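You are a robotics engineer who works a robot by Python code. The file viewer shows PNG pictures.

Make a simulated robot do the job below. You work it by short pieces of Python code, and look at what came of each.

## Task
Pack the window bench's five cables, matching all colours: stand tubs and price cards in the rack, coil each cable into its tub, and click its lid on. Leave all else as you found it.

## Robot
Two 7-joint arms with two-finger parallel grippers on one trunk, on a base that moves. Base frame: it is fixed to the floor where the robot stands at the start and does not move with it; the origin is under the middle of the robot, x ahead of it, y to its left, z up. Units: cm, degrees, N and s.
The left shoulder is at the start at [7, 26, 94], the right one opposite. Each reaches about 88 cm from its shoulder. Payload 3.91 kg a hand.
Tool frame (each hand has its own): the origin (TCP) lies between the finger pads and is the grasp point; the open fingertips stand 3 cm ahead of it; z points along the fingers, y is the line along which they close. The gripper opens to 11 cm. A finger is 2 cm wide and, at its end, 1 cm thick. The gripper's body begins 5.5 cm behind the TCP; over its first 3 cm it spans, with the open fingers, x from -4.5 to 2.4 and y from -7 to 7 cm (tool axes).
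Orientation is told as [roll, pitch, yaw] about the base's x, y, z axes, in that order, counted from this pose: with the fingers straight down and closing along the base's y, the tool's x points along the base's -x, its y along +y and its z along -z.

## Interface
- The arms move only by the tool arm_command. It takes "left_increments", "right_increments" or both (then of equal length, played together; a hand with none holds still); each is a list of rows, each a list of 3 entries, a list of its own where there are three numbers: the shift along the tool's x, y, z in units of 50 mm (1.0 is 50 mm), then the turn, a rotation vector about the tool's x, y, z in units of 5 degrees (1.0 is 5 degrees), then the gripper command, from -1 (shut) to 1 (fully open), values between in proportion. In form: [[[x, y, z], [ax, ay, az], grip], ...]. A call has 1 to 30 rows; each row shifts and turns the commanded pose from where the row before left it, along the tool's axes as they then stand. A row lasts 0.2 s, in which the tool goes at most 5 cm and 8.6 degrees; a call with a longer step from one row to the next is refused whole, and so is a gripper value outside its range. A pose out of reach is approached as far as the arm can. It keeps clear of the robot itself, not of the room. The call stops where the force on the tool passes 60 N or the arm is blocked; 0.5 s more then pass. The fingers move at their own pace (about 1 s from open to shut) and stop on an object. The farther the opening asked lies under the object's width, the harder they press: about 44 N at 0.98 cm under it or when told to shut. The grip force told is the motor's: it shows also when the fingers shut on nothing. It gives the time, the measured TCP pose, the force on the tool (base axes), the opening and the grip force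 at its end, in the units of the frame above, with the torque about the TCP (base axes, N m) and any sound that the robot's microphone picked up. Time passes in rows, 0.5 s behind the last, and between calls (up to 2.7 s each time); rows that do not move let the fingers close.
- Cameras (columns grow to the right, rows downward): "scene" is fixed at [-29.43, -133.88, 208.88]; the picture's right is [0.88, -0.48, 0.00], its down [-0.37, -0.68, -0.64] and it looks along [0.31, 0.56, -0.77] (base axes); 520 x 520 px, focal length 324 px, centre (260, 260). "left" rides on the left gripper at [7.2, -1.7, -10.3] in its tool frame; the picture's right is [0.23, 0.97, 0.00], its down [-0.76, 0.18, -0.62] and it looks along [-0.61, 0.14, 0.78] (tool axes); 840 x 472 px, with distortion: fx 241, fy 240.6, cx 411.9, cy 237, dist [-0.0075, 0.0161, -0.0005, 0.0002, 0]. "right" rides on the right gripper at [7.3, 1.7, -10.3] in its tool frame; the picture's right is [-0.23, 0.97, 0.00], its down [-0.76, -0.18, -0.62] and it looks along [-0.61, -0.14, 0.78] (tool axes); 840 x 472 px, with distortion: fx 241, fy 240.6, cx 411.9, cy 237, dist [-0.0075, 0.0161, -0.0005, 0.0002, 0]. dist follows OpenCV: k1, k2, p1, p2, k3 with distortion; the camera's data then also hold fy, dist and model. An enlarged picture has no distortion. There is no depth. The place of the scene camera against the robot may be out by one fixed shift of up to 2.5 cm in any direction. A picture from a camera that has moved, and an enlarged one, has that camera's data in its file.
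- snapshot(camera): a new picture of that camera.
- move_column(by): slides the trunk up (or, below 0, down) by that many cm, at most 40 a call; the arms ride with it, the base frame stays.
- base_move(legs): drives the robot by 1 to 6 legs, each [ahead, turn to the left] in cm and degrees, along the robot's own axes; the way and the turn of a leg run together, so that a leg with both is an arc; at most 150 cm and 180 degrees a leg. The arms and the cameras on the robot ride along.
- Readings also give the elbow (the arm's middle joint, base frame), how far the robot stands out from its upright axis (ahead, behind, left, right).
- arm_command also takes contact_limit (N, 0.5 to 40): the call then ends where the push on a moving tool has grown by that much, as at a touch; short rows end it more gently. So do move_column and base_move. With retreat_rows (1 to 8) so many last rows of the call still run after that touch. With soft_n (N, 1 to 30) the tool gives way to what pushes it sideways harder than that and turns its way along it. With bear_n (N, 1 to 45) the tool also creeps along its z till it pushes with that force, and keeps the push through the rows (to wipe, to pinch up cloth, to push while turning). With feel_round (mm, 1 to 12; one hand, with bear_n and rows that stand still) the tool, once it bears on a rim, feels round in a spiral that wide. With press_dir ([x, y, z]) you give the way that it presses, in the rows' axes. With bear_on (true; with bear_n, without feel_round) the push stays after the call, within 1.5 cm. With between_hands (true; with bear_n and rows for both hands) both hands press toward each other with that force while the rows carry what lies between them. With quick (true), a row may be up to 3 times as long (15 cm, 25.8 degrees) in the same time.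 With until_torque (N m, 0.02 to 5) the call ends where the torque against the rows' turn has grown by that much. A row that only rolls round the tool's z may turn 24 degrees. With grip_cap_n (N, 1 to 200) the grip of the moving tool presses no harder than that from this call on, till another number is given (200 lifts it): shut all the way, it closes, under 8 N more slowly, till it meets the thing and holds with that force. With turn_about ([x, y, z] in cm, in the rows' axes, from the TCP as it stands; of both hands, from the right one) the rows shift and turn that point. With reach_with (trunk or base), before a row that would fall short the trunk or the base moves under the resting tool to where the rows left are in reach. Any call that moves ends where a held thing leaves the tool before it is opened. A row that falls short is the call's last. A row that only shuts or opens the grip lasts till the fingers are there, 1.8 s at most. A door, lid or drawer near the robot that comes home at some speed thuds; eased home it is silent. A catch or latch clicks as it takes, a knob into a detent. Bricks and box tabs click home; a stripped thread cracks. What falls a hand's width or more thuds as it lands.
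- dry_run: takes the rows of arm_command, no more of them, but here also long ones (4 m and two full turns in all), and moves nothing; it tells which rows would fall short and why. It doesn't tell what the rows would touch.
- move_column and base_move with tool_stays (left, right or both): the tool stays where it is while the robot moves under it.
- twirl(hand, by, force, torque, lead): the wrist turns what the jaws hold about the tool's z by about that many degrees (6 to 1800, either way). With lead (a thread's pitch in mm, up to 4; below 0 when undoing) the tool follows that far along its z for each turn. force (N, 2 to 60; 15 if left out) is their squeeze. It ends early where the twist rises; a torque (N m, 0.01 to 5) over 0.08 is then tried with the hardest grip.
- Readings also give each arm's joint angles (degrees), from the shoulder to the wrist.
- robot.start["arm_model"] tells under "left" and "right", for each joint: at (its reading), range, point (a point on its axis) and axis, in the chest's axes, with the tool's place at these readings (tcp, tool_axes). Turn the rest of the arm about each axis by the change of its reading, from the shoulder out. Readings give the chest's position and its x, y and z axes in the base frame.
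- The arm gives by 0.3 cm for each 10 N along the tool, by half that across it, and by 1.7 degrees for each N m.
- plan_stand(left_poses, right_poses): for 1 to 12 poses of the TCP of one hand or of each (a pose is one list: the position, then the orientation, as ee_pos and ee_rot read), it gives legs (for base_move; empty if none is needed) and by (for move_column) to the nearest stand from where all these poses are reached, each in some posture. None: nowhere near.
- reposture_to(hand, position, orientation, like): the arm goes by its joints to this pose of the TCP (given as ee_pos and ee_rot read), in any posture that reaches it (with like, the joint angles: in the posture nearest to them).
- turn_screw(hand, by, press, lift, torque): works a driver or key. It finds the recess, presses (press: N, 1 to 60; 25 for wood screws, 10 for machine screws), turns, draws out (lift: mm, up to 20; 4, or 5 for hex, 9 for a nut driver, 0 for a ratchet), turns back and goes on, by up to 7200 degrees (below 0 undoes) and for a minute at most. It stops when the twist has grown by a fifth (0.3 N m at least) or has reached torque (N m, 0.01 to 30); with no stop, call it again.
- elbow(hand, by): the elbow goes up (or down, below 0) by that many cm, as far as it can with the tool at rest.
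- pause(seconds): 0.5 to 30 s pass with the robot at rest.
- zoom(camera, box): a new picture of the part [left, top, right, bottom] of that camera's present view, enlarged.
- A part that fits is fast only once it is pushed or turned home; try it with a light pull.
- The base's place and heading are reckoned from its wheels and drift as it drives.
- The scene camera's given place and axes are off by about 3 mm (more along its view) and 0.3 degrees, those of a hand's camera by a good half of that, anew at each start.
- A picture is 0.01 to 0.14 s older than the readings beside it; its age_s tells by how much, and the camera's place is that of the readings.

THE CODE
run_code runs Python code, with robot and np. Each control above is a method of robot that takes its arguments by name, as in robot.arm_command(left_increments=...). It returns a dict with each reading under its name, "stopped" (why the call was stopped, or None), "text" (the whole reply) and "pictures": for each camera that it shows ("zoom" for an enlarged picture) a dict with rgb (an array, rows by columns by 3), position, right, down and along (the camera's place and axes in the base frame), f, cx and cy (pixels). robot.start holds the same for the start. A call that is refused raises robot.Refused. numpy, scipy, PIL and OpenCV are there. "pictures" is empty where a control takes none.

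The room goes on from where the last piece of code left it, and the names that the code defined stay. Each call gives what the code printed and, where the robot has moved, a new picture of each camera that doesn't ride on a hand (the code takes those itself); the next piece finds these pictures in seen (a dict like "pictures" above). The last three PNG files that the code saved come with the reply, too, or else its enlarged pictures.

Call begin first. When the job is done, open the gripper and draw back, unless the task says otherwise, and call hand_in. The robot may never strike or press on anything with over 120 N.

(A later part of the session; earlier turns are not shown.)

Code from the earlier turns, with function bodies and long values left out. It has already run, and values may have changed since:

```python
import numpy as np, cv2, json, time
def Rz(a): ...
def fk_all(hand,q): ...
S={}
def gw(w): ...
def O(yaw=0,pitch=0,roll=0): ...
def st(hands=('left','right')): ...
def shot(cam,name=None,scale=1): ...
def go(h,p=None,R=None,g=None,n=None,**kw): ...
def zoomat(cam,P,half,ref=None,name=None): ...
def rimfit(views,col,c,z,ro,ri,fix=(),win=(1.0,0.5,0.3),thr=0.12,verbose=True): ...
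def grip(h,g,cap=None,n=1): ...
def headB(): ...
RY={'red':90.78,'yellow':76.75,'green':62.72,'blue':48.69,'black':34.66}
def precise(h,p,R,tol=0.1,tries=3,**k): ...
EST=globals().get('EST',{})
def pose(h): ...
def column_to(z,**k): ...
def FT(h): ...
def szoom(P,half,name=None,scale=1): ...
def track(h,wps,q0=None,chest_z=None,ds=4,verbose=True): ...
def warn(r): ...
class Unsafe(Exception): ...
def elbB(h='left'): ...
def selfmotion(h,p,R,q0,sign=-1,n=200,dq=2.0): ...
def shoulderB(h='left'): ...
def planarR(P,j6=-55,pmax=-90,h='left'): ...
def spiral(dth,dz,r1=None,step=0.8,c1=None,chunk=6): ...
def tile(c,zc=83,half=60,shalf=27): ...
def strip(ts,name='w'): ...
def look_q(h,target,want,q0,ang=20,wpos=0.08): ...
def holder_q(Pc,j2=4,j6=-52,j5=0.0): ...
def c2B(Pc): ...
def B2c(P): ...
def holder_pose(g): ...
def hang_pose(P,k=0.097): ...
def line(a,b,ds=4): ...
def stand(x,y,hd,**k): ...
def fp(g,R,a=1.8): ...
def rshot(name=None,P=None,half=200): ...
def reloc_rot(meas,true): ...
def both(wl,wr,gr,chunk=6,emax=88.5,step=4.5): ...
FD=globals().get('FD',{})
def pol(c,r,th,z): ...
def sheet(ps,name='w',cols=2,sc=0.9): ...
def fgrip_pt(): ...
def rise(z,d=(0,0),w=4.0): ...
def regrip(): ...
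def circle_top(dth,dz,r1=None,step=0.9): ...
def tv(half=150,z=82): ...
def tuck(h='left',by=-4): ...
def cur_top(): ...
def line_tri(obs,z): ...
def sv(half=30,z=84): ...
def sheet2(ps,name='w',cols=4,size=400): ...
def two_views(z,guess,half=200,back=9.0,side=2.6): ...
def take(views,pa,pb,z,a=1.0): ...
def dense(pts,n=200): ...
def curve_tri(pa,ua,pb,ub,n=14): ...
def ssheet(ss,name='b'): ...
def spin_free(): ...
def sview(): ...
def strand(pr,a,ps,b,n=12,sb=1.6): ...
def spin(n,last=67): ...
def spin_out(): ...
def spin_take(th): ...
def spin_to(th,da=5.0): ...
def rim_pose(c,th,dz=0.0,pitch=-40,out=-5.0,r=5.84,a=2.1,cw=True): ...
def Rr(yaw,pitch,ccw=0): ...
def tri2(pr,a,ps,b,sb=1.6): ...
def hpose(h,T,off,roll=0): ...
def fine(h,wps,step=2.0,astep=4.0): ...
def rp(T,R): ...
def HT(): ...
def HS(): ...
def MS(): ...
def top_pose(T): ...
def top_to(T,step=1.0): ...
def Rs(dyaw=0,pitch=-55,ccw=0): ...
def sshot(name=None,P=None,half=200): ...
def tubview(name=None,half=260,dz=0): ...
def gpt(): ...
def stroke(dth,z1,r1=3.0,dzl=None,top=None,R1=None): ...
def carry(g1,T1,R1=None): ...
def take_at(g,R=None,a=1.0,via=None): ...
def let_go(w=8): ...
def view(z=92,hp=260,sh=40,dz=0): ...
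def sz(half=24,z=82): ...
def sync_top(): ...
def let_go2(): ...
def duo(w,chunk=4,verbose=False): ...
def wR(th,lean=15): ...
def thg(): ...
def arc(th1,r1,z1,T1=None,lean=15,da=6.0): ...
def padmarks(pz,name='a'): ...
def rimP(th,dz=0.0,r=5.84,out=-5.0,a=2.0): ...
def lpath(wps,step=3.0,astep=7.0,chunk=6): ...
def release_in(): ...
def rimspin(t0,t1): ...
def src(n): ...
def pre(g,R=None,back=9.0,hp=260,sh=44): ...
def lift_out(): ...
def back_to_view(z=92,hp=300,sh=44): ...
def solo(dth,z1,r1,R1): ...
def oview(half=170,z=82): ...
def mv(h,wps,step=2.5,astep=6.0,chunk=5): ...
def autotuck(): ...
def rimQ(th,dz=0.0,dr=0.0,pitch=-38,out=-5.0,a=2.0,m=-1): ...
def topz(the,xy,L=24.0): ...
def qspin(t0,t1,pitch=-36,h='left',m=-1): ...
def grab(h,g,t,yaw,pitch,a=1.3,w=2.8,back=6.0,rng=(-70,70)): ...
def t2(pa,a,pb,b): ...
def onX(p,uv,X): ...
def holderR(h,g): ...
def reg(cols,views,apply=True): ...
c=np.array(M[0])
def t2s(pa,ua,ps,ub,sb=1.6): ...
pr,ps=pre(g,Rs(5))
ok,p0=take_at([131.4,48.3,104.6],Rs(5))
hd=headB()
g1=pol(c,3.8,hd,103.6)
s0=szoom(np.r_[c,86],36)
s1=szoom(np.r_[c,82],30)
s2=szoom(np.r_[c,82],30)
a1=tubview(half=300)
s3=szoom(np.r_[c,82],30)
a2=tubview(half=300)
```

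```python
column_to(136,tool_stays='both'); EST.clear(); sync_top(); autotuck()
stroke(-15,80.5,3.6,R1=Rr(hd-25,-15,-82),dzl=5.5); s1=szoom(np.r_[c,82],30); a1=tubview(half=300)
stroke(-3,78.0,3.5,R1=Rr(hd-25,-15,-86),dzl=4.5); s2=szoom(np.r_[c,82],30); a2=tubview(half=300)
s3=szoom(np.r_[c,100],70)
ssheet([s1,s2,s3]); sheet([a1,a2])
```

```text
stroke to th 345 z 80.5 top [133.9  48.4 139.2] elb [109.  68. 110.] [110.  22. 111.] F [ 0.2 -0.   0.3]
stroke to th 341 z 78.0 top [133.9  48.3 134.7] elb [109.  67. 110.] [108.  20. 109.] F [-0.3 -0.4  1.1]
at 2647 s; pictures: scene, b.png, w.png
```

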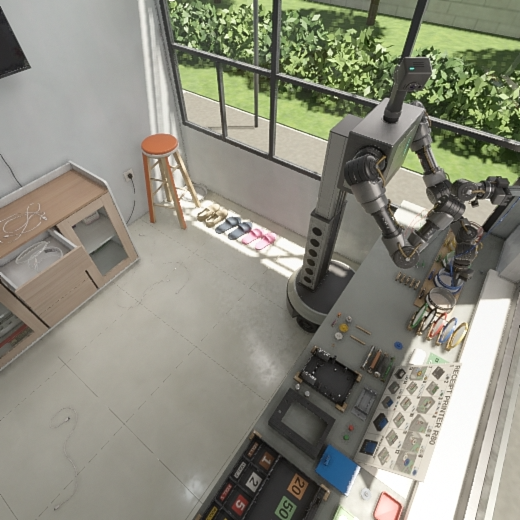

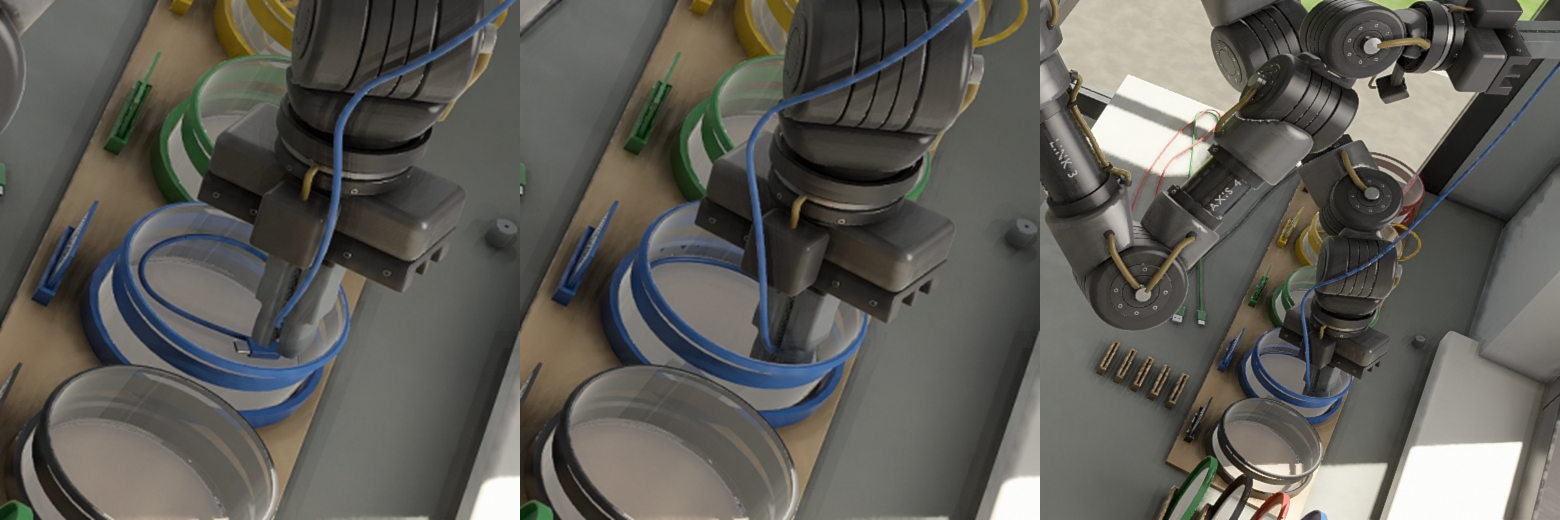

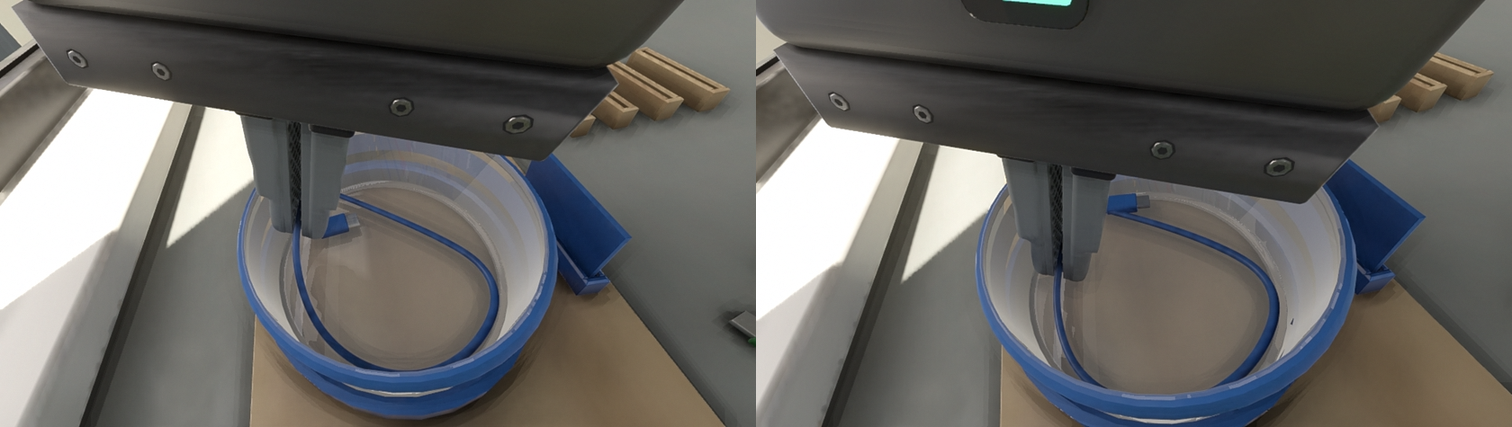

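```python
def hpose(h,T,off,roll=0):
    R=Rz(FD.get('hyaw',0))@holderR(h,T)@Rz(roll); return np.array(T,float)-R@np.array(off,float),R
st()
ws=[pose('right')]
for y in (-15,-30,-45,-60):
    FD['hyaw']=y; ws.append(top_pose(FD['top']))
FD['hyaw']=0
track('right',ws)
q=np.array(S['left_joint angles'],float); t,Rt,pts,_=fk_all('left',q); print(np.array([c2B(p) for p in pts]).round(0))
```

```text
left B [135.07  47.87  78.94] rpy [  15.1   -1.  -111.3] F [-0.3 -0.4  1.1] T [ 0.03 -0.    0.  ] w 0.26 gf 15.0 q [ 43  -8 -46  35 -32 -52 -38] elb [109.  67. 110.]
right B [132.57  47.54 134.55] rpy [ 178.7  -85.9 -149.7] F [ 0.7  0.1 -1.2] T [ 0.01 -0.    0.01] w 0.29 gf 12.9 q [ 41   6 -38 125   1 -63  27] elb [108.  20. 109.]
t 2645.9 chest [ 75.22  48.42 136.01] stopped None {}
[132.57  47.54 134.55] [ 179.  -86. -150.] [ 41.   6. -38. 125.   2. -63.  26.] m 13.0 e 0.0 0.0 elb [109.  20. 109.]
[132.46  47.93 134.55] [ 180.  -86. -166.] [ 48.  -7. -60. 122.  83. -58. -41.] m 0.0 e 0.0 0.0 elb [111.  29. 112.]
[132.41  48.32 134.55] [180. -86. 179.] [ 47.  -7. -64. 116.  84. -45. -37.] m 0.0 e 1.6 8.5 elb [110.  30. 112.]
[132.47  48.71 134.55] [180. -86. 164.] [ 45.  -7. -65. 110.  84. -34. -35.] m 0.0 e 3.3 17.6 elb [110.  30. 111.]
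[132.63  49.07 134.55] [180. -86. 149.] [ 44.  -7. -65. 106.  84. -25. -36.] m 0.0 e 5.1 26.9 elb [109.  30. 110.]
[[ 82.  67. 136.]
 [ 82.  74. 136.]
 [ 90.  73. 128.]
 [109.  67. 110.]
 [128.  56. 101.]
 [131.  50.  97.]
 [132.  49.  92.]]
at 2647 s; pictures: none, as the robot has not moved
```

```python
FD['th']=thg(); arc(FD['th']-2,3.15,78.0); grip('left',gw(1.4),n=2); a0=tubview(half=300); s0=szoom(np.r_[c,84],36)
ims=lift_out(); s1=szoom(np.r_[c,84],36)
sheet([a0]+ims); s2=szoom(np.r_[c,100],70); ssheet([s0,s1,s2])
```

```text
at 2653 s; pictures: scene, w.png, b.png
```

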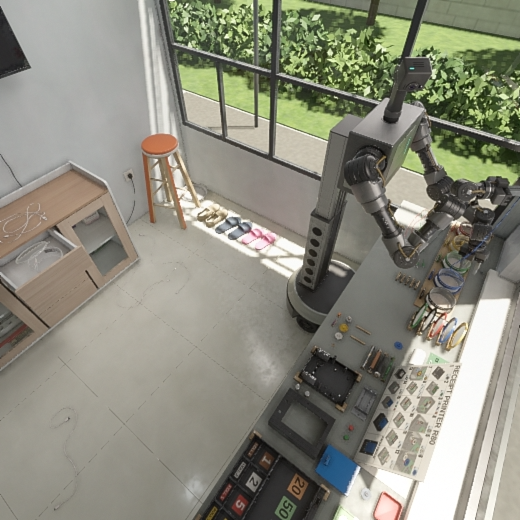

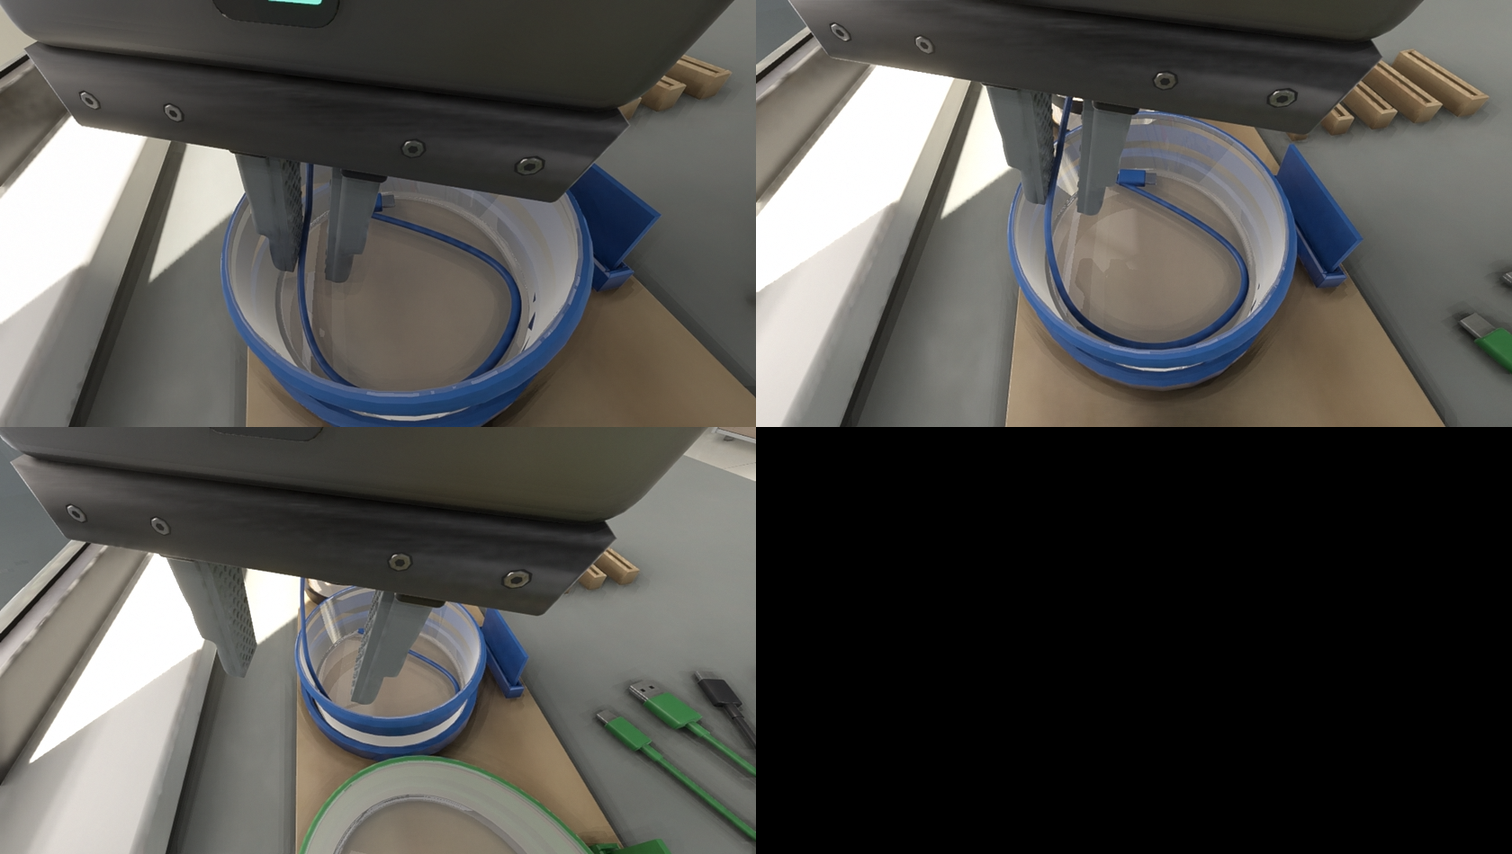

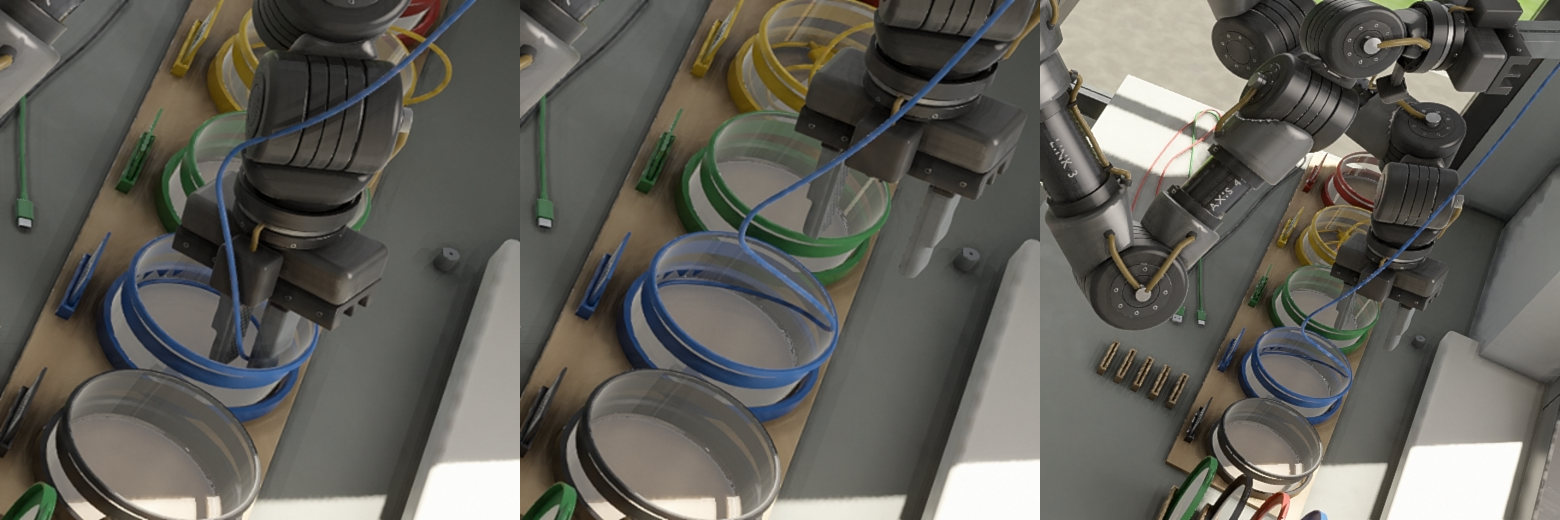

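```python
for pit in (-36,-22):
    print(pit); track('left',[pose('left')]+[rimQ(t,pitch=pit) for t in range(0,221,20)])
q=np.array(S['right_joint angles'],float); t,Rt,pts,_=fk_all('right',q); print(np.array([c2B(p) for p in pts]).round(0))
pl=shot('left','a'); ps=szoom(np.r_[c,88],40,'c',1.6)
```

```text
-36
[136.26  54.17  86.93] [  15.   -3. -104.] [ 38.  -2. -25.  58. -52. -72. -29.] m 5.0 e 0.0 0.0 elb [108.  72. 108.]
[137.71  50.11  81.51] [  6. -36. -94.] [ 52.  -7.   6.   4. -38. -42. -61.] m 0.0 e 0.4 0.7 elb [114.  70. 115.]
[136.97  51.99  81.51] [  6. -36. -74.] [ 56.  -6. -49.   2. -47.  -2.  -3.] m 0.0 e 1.4 4.1 elb [114.  68. 117.]
[135.62  53.5   81.51] [  6. -36. -54.] [ 55.  -7. -53.   2. -41.  -2.  16.] m 0.0 e 4.2 10.8 elb [114.  67. 116.]
[133.85  54.46  81.51] [  6. -36. -34.] [ 28.  12. -52.  73. -16. -48.  39.] m 19.0 e 0.0 0.0 elb [102.  80. 104.]
[131.85  54.76  81.51] [  6. -36. -14.] [ 26.  10. -59.  77.   6. -61.  43.] m 17.0 e 0.0 0.0 elb [100.  78. 103.]
[129.87  54.35  81.51] [  6. -36.   6.] [ 30.   6. -72.  74.  23. -74.  56.] m 13.0 e 0.0 0.0 elb [102.  76. 104.]
[128.15  53.29  81.51] [  6. -36.  26.] [ 33.   0. -78.  66.  26. -87.  75.] m 7.0 e 0.0 0.0 elb [104.  72. 105.]
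[126.89  51.7   81.51] [  6. -36.  46.] [ 35.  -7. -74.  56.  16. -95.  98.] m 0.0 e 0.0 0.0 elb [104.  67. 106.]
[126.26  49.78  81.51] [  6. -36.  66.] [  33.   -7.  -65.   59.   -0. -100.  124.] m 0.0 e 2.4 6.4 elb [104.  67. 106.]
[126.32  47.76  81.51] [  6. -36.  86.] [  31.   -7.  -60.   62.    5. -104.  134.] m 0.0 e 5.0 13.2 elb [103.  67. 105.]
[127.06  45.88  81.51] [  6. -36. 106.] [  29.   -7.  -55.   65.   12. -106.  143.] m 0.0 e 7.6 19.3 elb [102.  67. 104.]
[128.4   44.37  81.51] [  6. -36. 126.] [  28.   -7.  -51.   67.   21. -108.  151.] m 0.0 e 10.1 24.3 elb [102.  67. 104.]
-22
[136.26  54.17  86.93] [  15.   -3. -104.] [ 38.  -2. -25.  58. -52. -72. -29.] m 5.0 e 0.0 0.0 elb [108.  72. 108.]
[137.69  49.69  81.75] [  5. -22. -92.] [ 50.  -7. -25.  19. -46. -41. -28.] m 0.0 e 0.4 1.1 elb [113.  68. 114.]
[137.09  51.58  81.75] [  5. -22. -72.] [ 38.  -4. -20.  42. -40. -54. -12.] m 3.0 e 0.0 0.0 elb [108.  70. 108.]
[135.88  53.16  81.75] [  5. -22. -52.] [ 29.  -4. -19.  58. -27. -62.  -4.] m 3.0 e 0.0 0.0 elb [103.  70. 104.]
[134.21  54.23  81.75] [  5. -22. -32.] [ 23.  -4. -25.  67.  -7. -68.   3.] m 3.0 e 0.0 0.0 elb [100.  70. 102.]
[132.26  54.66  81.75] [  5. -22. -12.] [ 22.  -3. -37.  71.  11. -72.  15.] m 4.0 e 0.0 0.0 elb [ 99.  71. 102.]
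[130.29  54.4   81.75] [  5. -22.   8.] [ 24.  -2. -49.  70.  23. -79.  34.] m 5.0 e 0.0 0.0 elb [100.  71. 102.]
[128.53  53.48  81.75] [  5. -22.  28.] [ 28.  -4. -56.  66.  28. -87.  55.] m 3.0 e 0.0 0.0 elb [101.  69. 104.]
[127.18  52.01  81.75] [  5. -22.  48.] [ 30.  -7. -57.  60.  20. -93.  82.] m 0.0 e 0.0 0.0 elb [103.  67. 105.]
[126.42  50.18  81.75] [  5. -22.  68.] [ 30.  -7. -51.  62.  -4. -97. 119.] m 0.0 e 1.5 4.4 elb [102.  67. 105.]
[126.34  48.19  81.75] [  5. -22.  88.] [ 28.  -7. -50.  65.   2. -99. 132.] m 0.0 e 3.6 10.2 elb [101.  67. 104.]
[126.94  46.29  81.75] [  5. -22. 108.] [ 26.  -7. -48.  68.   5. -99. 147.] m 0.0 e 5.6 16.1 elb [101.  67. 103.]
[128.15  44.71  81.75] [  5. -22. 128.] [ 25.  -7. -44.  69.  -1. -96. 170.] m 0.0 e 6.9 22.8 elb [100.  68. 103.]
[[ 82.  30. 136.]
 [ 82.  22. 136.]
 [ 89.  21. 127.]
 [109.  20. 109.]
 [115.  34. 127.]
 [116.  38. 133.]
 [121.  41. 134.]]
at 2653 s; pictures: a.png, c.png
```

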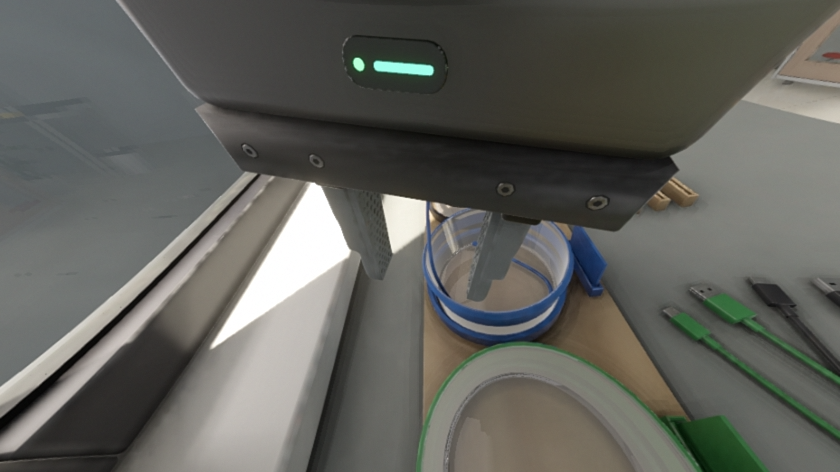

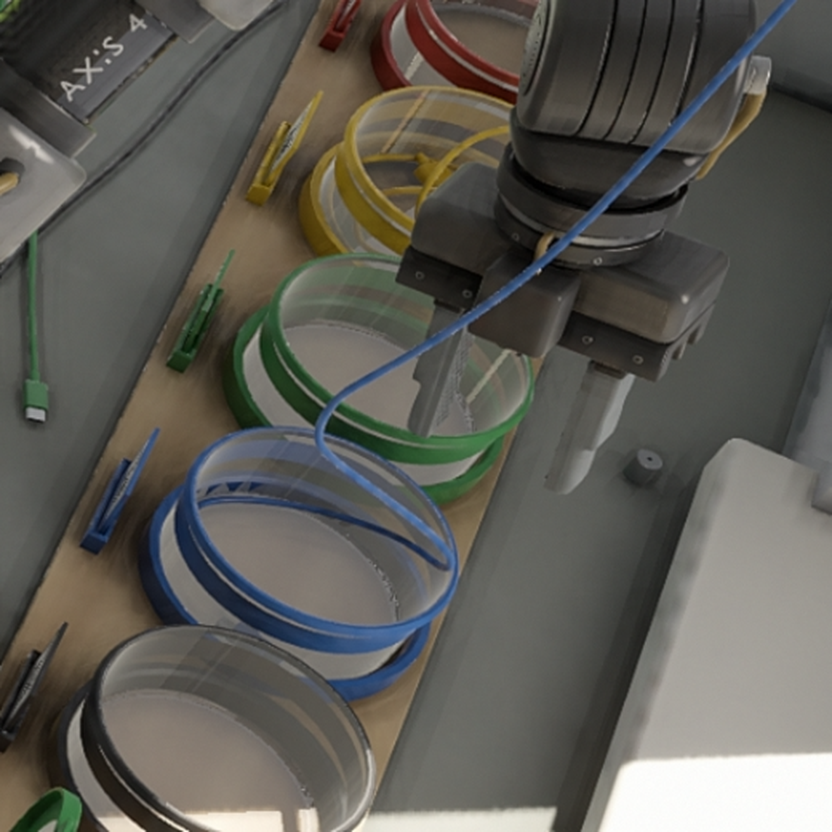

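```python
def qspin(t0,t1,pitch=-28,h='left',m=-1,dz=0.0,T1=None,lift=True):
    Q=lambda t,**k: rimQ(t,pitch=pitch,m=m,**k)
    mv(h,[(*Q(t0,dz=4.0,dr=3),gw(1.4)),Q(t0,dz=2.2,dr=1.5),Q(t0,dz=2.0)],step=1.8,astep=7,chunk=8)
    precise(h,*Q(t0,dz=2.0)); go(h,*Q(t0),step=0.6,quiet=True); F=FT(h)[0]
    if np.linalg.norm(F)>4: go(h,*Q(t0,dz=2.4)); raise Unsafe('landed %s'%F)
    grip(h,gw(0.15),cap=10,n=2); w=S[h+'_gripper_width']; a=zoomat(h,np.r_[FD['c'],79],290)
    ts=np.linspace(t0,t1,int(abs(t1-t0)/5)+2)[1:]
    if dz or T1 is not None:
        T0=np.array(FD['top'],float); T1=T0-[0,0,dz] if T1 is None else np.array(T1,float)
        duo({h:[Q(t) for t in ts],HT():[top_pose(T0+(T1-T0)*(t-t0)/(t1-t0)) for t in ts]}); FD['top']=T1
    else: mv(h,[Q(t) for t in ts],step=4,astep=8,chunk=8)
    F=FT(h)[0]
    grip(h,gw(1.4),n=1); mv(h,[Q(t1,dz=2.2),Q(t1,dz=4.0,dr=3)],step=1.2); FD['spun']+=t1-t0; print('spin',t0,t1,'total',FD['spun'],'w',w,'F',F.round(1),'top',FD['top'].round(1))
    return [a,zoomat(h,np.r_[FD['c'],79],290)]
FD['spun']=0
ims=qspin(35,125); s1=szoom(np.r_[c,88],40,'c',1.6); sheet(ims)
print('B sector'); track('left',[pose('left')]+[rimQ(t,pitch=-28,m=1) for t in range(200,301,20)])
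```

```text
spin 35 125 total 90 w 0.61 F [ 2.9 -0.5  4.6] top [133.9  48.3 134.7]
B sector
[126.26  55.5   85.68] [  6. -28.  32.] [ 34.   1. -78.  74.  60. -99.  45.] m 8.0 e 0.0 0.0 elb [104.  72. 105.]
[126.35  47.88  81.66] [ -6. -28. -67.] [ 23.  -7. -10.  63. -59. -62.   2.] m 0.0 e 0.0 0.0 elb [100.  69. 103.]
[127.06  46.    81.66] [ -6. -28. -47.] [ 18.  -7. -19.  71. -38. -62.  10.] m 0.0 e 0.0 0.0 elb [ 97.  69. 101.]
[128.36  44.48  81.66] [ -6. -28. -27.] [ 18.  -7. -32.  72. -13. -62.  18.] m 0.0 e 0.0 0.0 elb [ 96.  68. 101.]
[130.1   43.5   81.66] [ -6. -28.  -7.] [ 23.  -7. -46.  66.   3. -62.  37.] m 0.0 e 0.0 0.0 elb [ 99.  68. 103.]
[132.08  43.18  81.66] [ -6. -28.  13.] [ 35.  -7. -62.  56.  -6. -66.  79.] m 0.0 e 0.0 0.0 elb [105.  67. 106.]
[134.04  43.54  81.66] [ -6. -28.  33.] [ 42.  -7. -70.  52. -20. -67. 116.] m 0.0 e 1.5 4.2 elb [108.  67. 109.]
at 2668 s; pictures: scene, c.png, w.png
```

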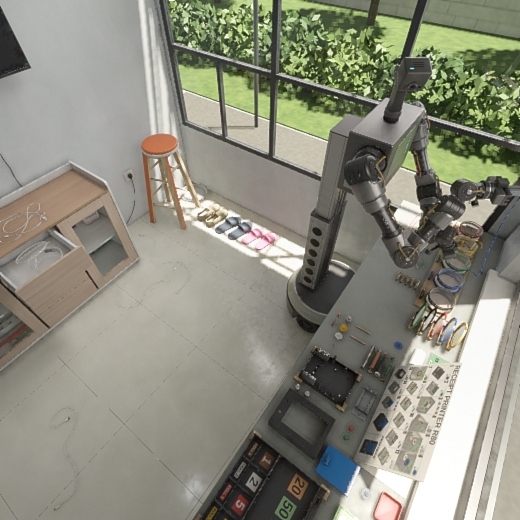

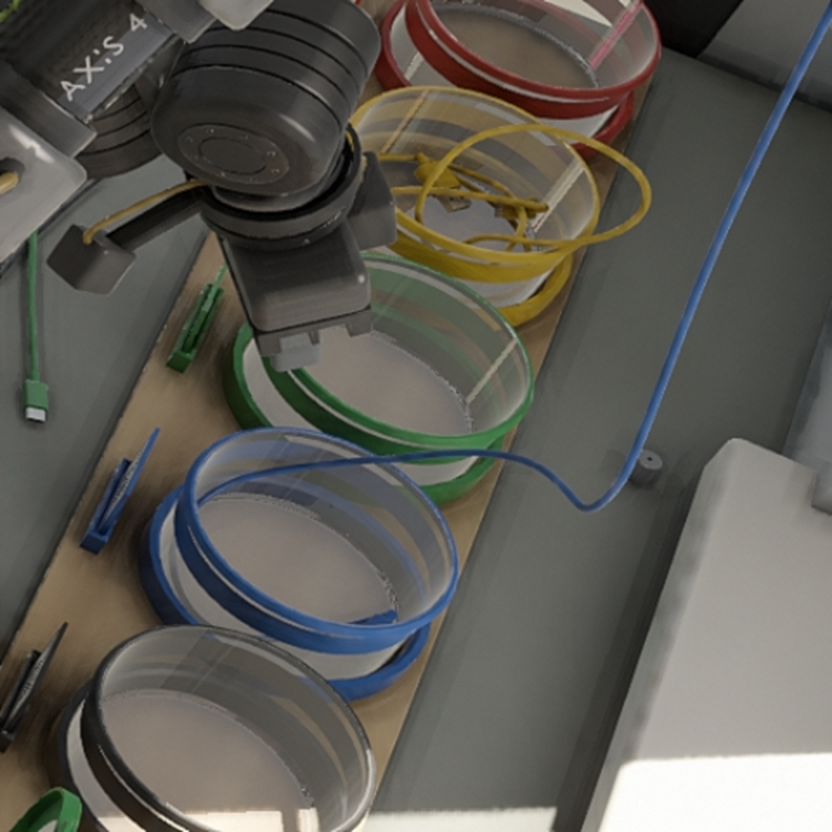

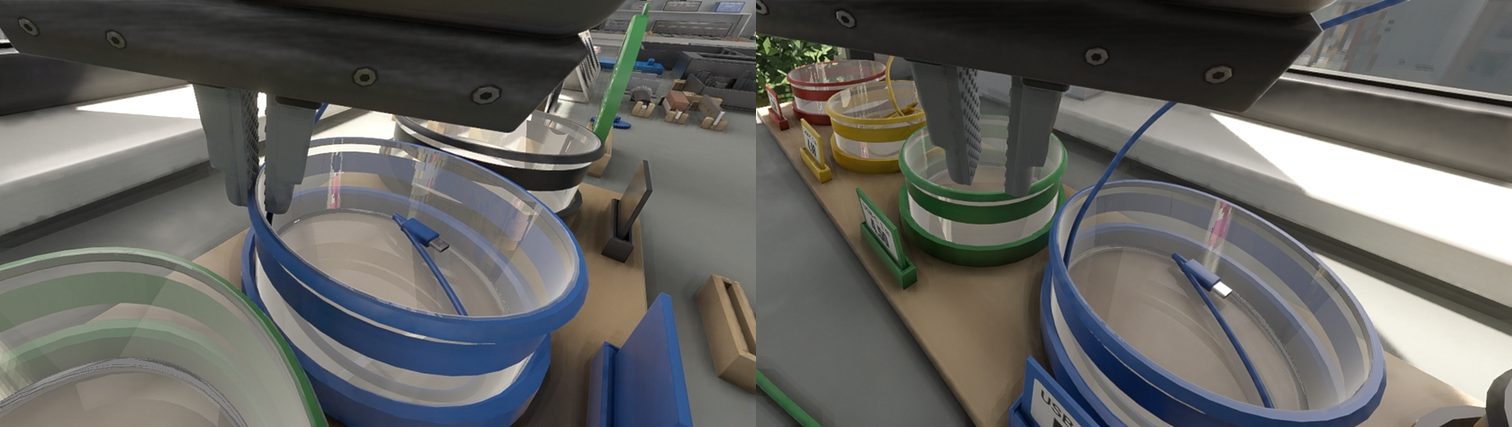

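```python
top_to(np.r_[c,FD['top'][2]+1.5],step=0.6)
mv('left',[([121,54,88],O(-10,-32))],step=2,astep=7)
ims=qspin(205,275,pitch=-33,m=1); s1=szoom(np.r_[c,88],40,'c',1.6); sheet(ims); st()
```

```text
path left stopped: None err [ 0.18  0.04 -0.9 ] 0.6
Traceback (most recent call last):
  File "code348", line 3, in <module>
    ims=qspin(205,275,pitch=-33,m=1); s1=szoom(np.r_[c,88],40,'c',1.6); sheet(ims); st()
  File "code347", line 5, in qspin
    if np.linalg.norm(F)>4: go(h,*Q(t0,dz=2.4)); raise Unsafe('landed %s'%F)
                                                 ^^^^^^^^^^^^^^^^^^^^^^^^^^^
Unsafe: landed [-4.43 -0.11 21.7 ]
at 2679 s; pictures: scene
```

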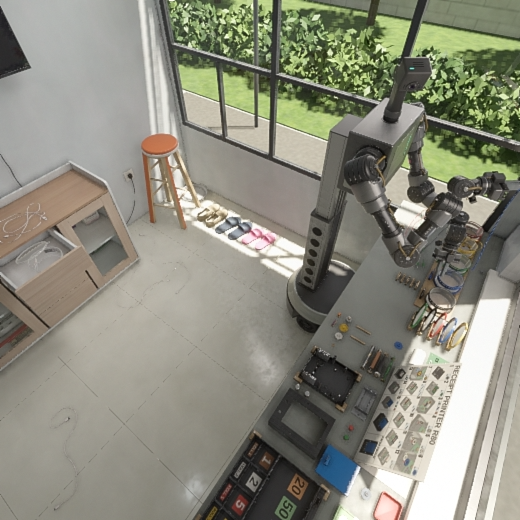

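```python
st(); p=shot('left'); a=zoomat('left',np.r_[c,79],290,name='a'); s1=szoom(np.r_[c,82],30,'c',1.6)
M=reg(['blue'],[p,a],apply=False); print(c, rimQ(205,pitch=-33,m=1,dz=2.4)[0])
```

```text
left B [126.58  47.56  83.07] rpy [ -6.4 -32.4 -61.7] F [-0.5 -1.3  3.3] T [-0.07 -0.02 -0.03] w 1.39 gf 0.1 q [ 24   0 -22  68 -60 -50  19] elb [100.  73. 103.]
right B [130.76  48.09 135.99] rpy [-180.   -83.5 -149.2] F [-0.5  0.  -1. ] T [-0.03 -0.01  0.04] w 0.29 gf 13.9 q [ 41   5 -38 128   2 -63  26] elb [108.  21. 109.]
t 2679.3 chest [ 75.21  48.47 136.08] stopped None {}
blue {'x': 132.3, 'y': 49.21, 'z': 80.0, 'ro': 6.02, 'ri': 5.74} n [48 54] med 0.07
[132.01  48.94] [126.39  47.52  83.97]
at 2680 s; pictures: a.png, c.png
```

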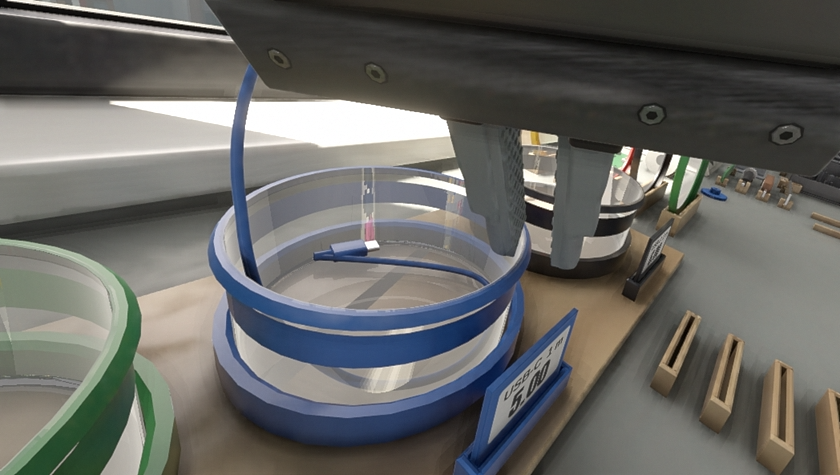

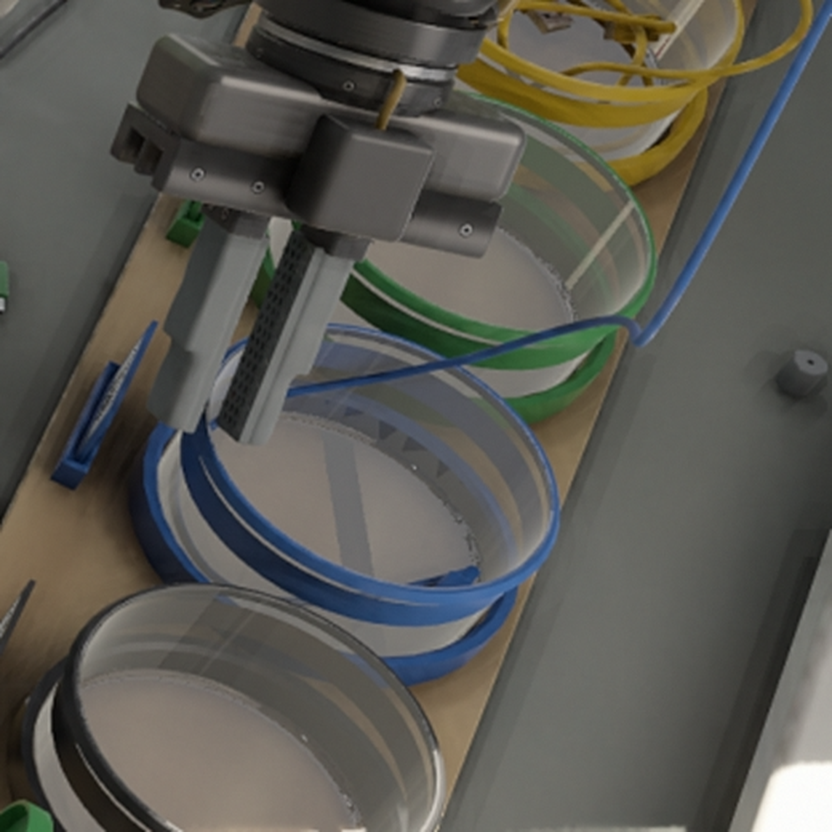

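```python
def refit(h='left'):
    p=shot(h); a=zoomat(h,np.r_[FD['c'],79],290,p)
    par=rimfit([p,a],FD['col'],FD['c'],80.0,6.02,5.74,fix=('z','ro','ri'),verbose=False); n=np.array([par['x'],par['y']])
    if np.linalg.norm(n-FD['c'])<0.9: FD['c']=n
    else: print('odd fit',n)
    return a
def qspin(t0,t1,pitch=-28,h='left',m=-1,dz=0.0,T1=None,w0=2.0):
    Q=lambda t,**k: rimQ(t,pitch=pitch,m=m,**k)
    mv(h,[(*Q(t0,dz=4.0,dr=2),gw(w0)),Q(t0,dz=2.2)],step=1.8,astep=7,chunk=8); refit(h)
    precise(h,*Q(t0,dz=2.0)); r=go(h,*Q(t0),step=0.6,quiet=True,contact_limit=4); F=FT(h)[0]
    if r['stopped'] or np.linalg.norm(F)>4: go(h,*Q(t0,dz=2.8)); raise Unsafe('landed %s'%F)
    grip(h,gw(0.15),cap=10,n=2); w=S[h+'_gripper_width']; a=zoomat(h,np.r_[FD['c'],79],290)
    ts=np.linspace(t0,t1,int(abs(t1-t0)/5)+2)[1:]; c0=FD['c'].copy(); cn=np.array([132.05,RY[FD['col']]]); ws=[]
    for t in ts: FD['c']=c0+(cn-c0)*(t-t0)/(t1-t0); ws.append(Q(t))
    if dz or T1 is not None:
        T0=np.array(FD['top'],float); T1=T0-[0,0,dz] if T1 is None else np.array(T1,float)
        duo({h:ws,HT():[top_pose(T0+(T1-T0)*(t-t0)/(t1-t0)) for t in ts]}); FD['top']=T1
    else: mv(h,ws,step=4,astep=8,chunk=8)
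    F=FT(h)[0]
    grip(h,gw(w0),n=1); mv(h,[Q(t1,dz=2.2),Q(t1,dz=4.0,dr=2)],step=1.2); FD['spun']+=t1-t0; print('spin',t0,t1,'total',FD['spun'],'w',w,'F',F.round(1),'top',FD['top'].round(1),'c',c0.round(2))
    return [a,zoomat(h,np.r_[FD['c'],79],290)]
FD['col']='blue'
ims=qspin(205,275,pitch=-33,m=1); s1=szoom(np.r_[c,88],40,'c',1.6); sheet(ims); st()
```

```text
spin 205 275 total 160 w 0.75 F [ 0.2 -0.   0.7] top [132.   48.9 136.2] c [132.23  48.94]
left B [131.64  40.88  85.6 ] rpy [ -5.9 -32.9   8.3] F [-0.4  0.5  0.3] T [-0.01  0.   -0.03] w 2.03 gf 0.1 q [ 30 -10 -60  63  21 -68  48] elb [102.  65. 105.]
right B [130.76  48.09 135.99] rpy [-180.   -83.5 -149.2] F [-0.2 -0.7  0.5] T [ 0.03 -0.01  0.  ] w 0.29 gf 13.8 q [ 41   5 -38 128   2 -63  26] elb [108.  21. 109.]
t 2691.9 chest [ 75.23  48.46 136.04] stopped None {}
at 2692 s; pictures: scene, c.png, w.png
```

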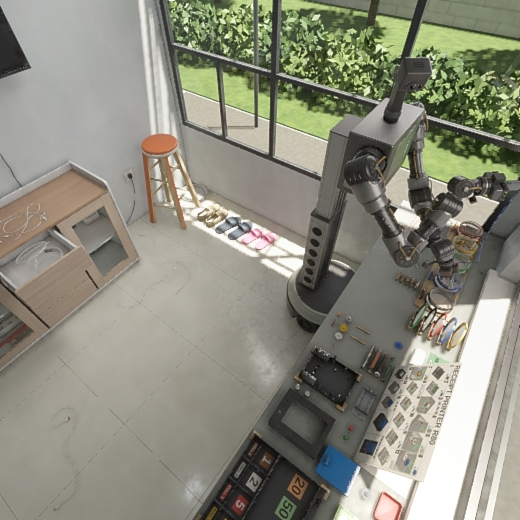

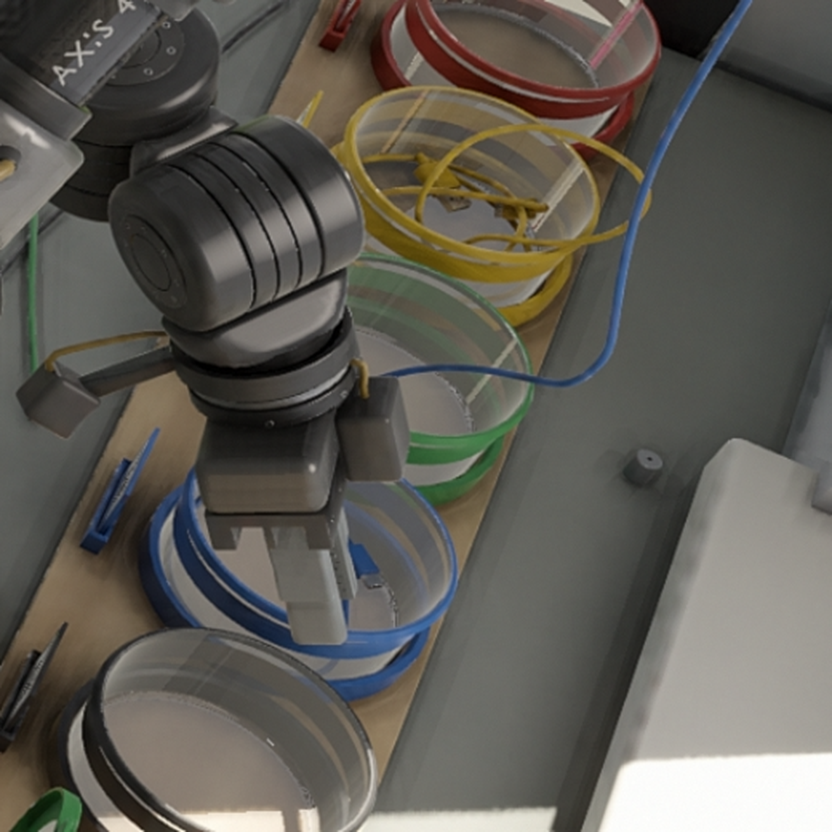

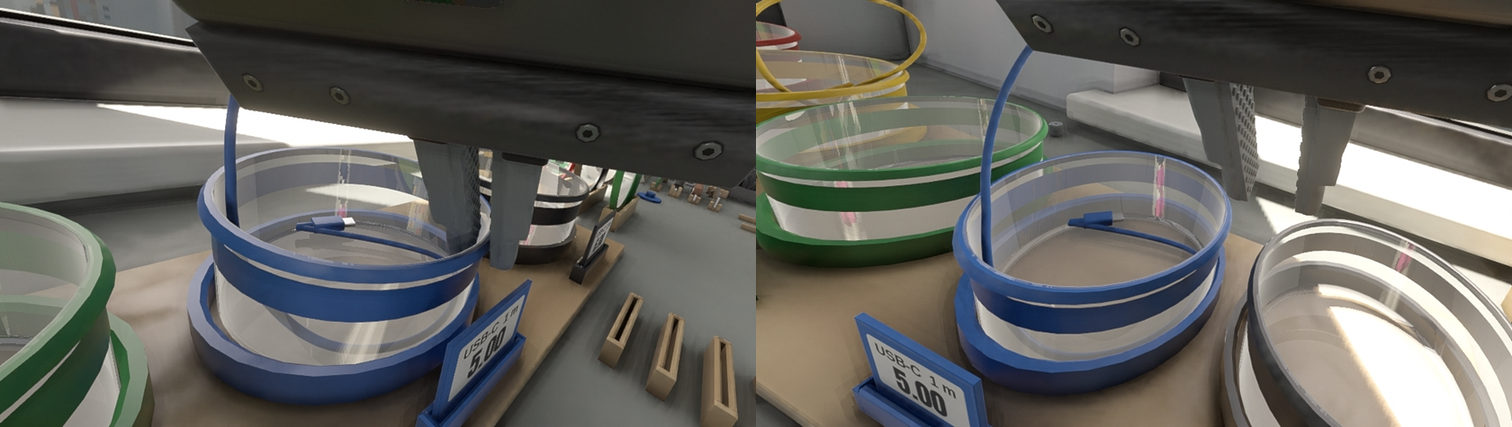

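```python
c=FD['c']
def lview(z=84,hp=300):
    mv(HS(),[(np.r_[FD['c'],0]+Rz(headB())@np.array([-15,-3.0*MS(),0])+[0,0,93],O(headB()+10*MS(),-42),gw(8))],step=2.5,astep=7,chunk=8); return zoomat(HS(),np.r_[FD['c'],z],hp)
mv('left',[([125,41,90],O(0,-38))],step=2)
a0=lview(); s0=szoom(np.r_[c,86],36)
ims=[a0]; ss=[s0]
for k in range(2):
    top_to(FD['top']-[0,0,3],step=0.7); ims.append(zoomat('left',np.r_[c,84],300)); ss.append(szoom(np.r_[c,86],36))
sheet(ims); ssheet(ss)
```

```text
at 2699 s; pictures: scene, w.png, b.png
```

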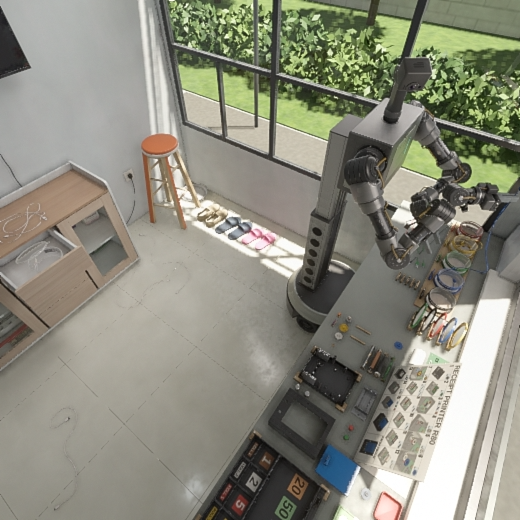

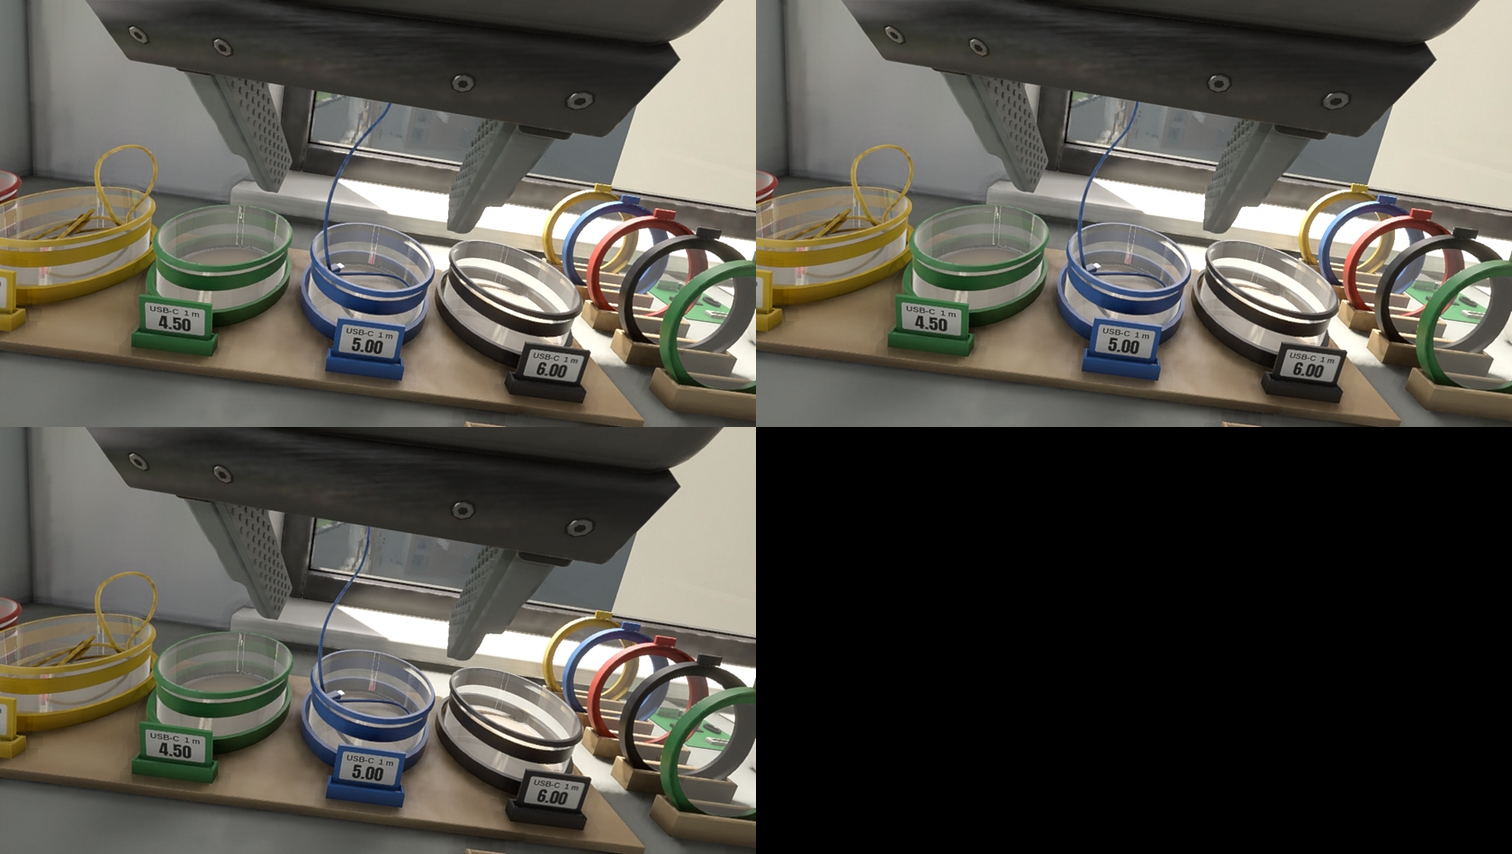

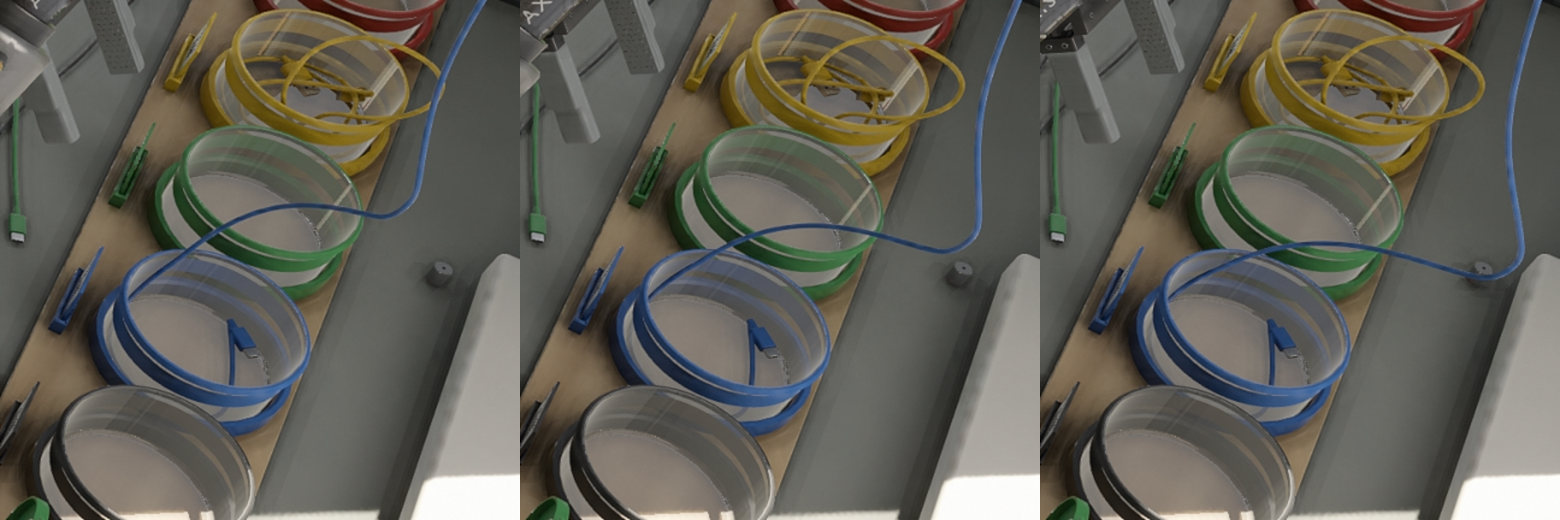

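```python
top_to(np.r_[c,136],step=0.8); top_to(pol(c,6,185,138.8),step=0.7)
a0=zoomat('left',np.r_[c,84],300,name='a'); s0=szoom(np.r_[c,88],40,'c',1.6)
track('left',[pose('left'),([126,60,92],O(-45,-30)),rimQ(20,pitch=-22,dz=4,dr=2),rimQ(20,pitch=-22)]);
```

```text
[117.08  51.75  92.93] [ -0. -42. -10.] [  52.   17. -116.  116.   36.  -89.   71.] m 19.0 e 0.0 0.0 elb [111.  83. 112.]
[126.  60.  92.] [  0. -30. -45.] [ 36.  27. -49. 102. -67. -46.  79.] m 17.0 e 0.0 0.0 elb [104.  90. 109.]
[139.01  52.02  85.75] [  5. -22. -72.] [ 59.   4. -74.  41. -52. -17.  40.] m 11.0 e 0.0 0.0 elb [115.  74. 117.]
[137.13  51.34  81.75] [  5. -22. -72.] [ 56.   2. -78.  38. -47. -15.  38.] m 9.0 e 0.0 0.0 elb [114.  73. 115.]
at 2706 s; pictures: scene, a.png, c.png
```

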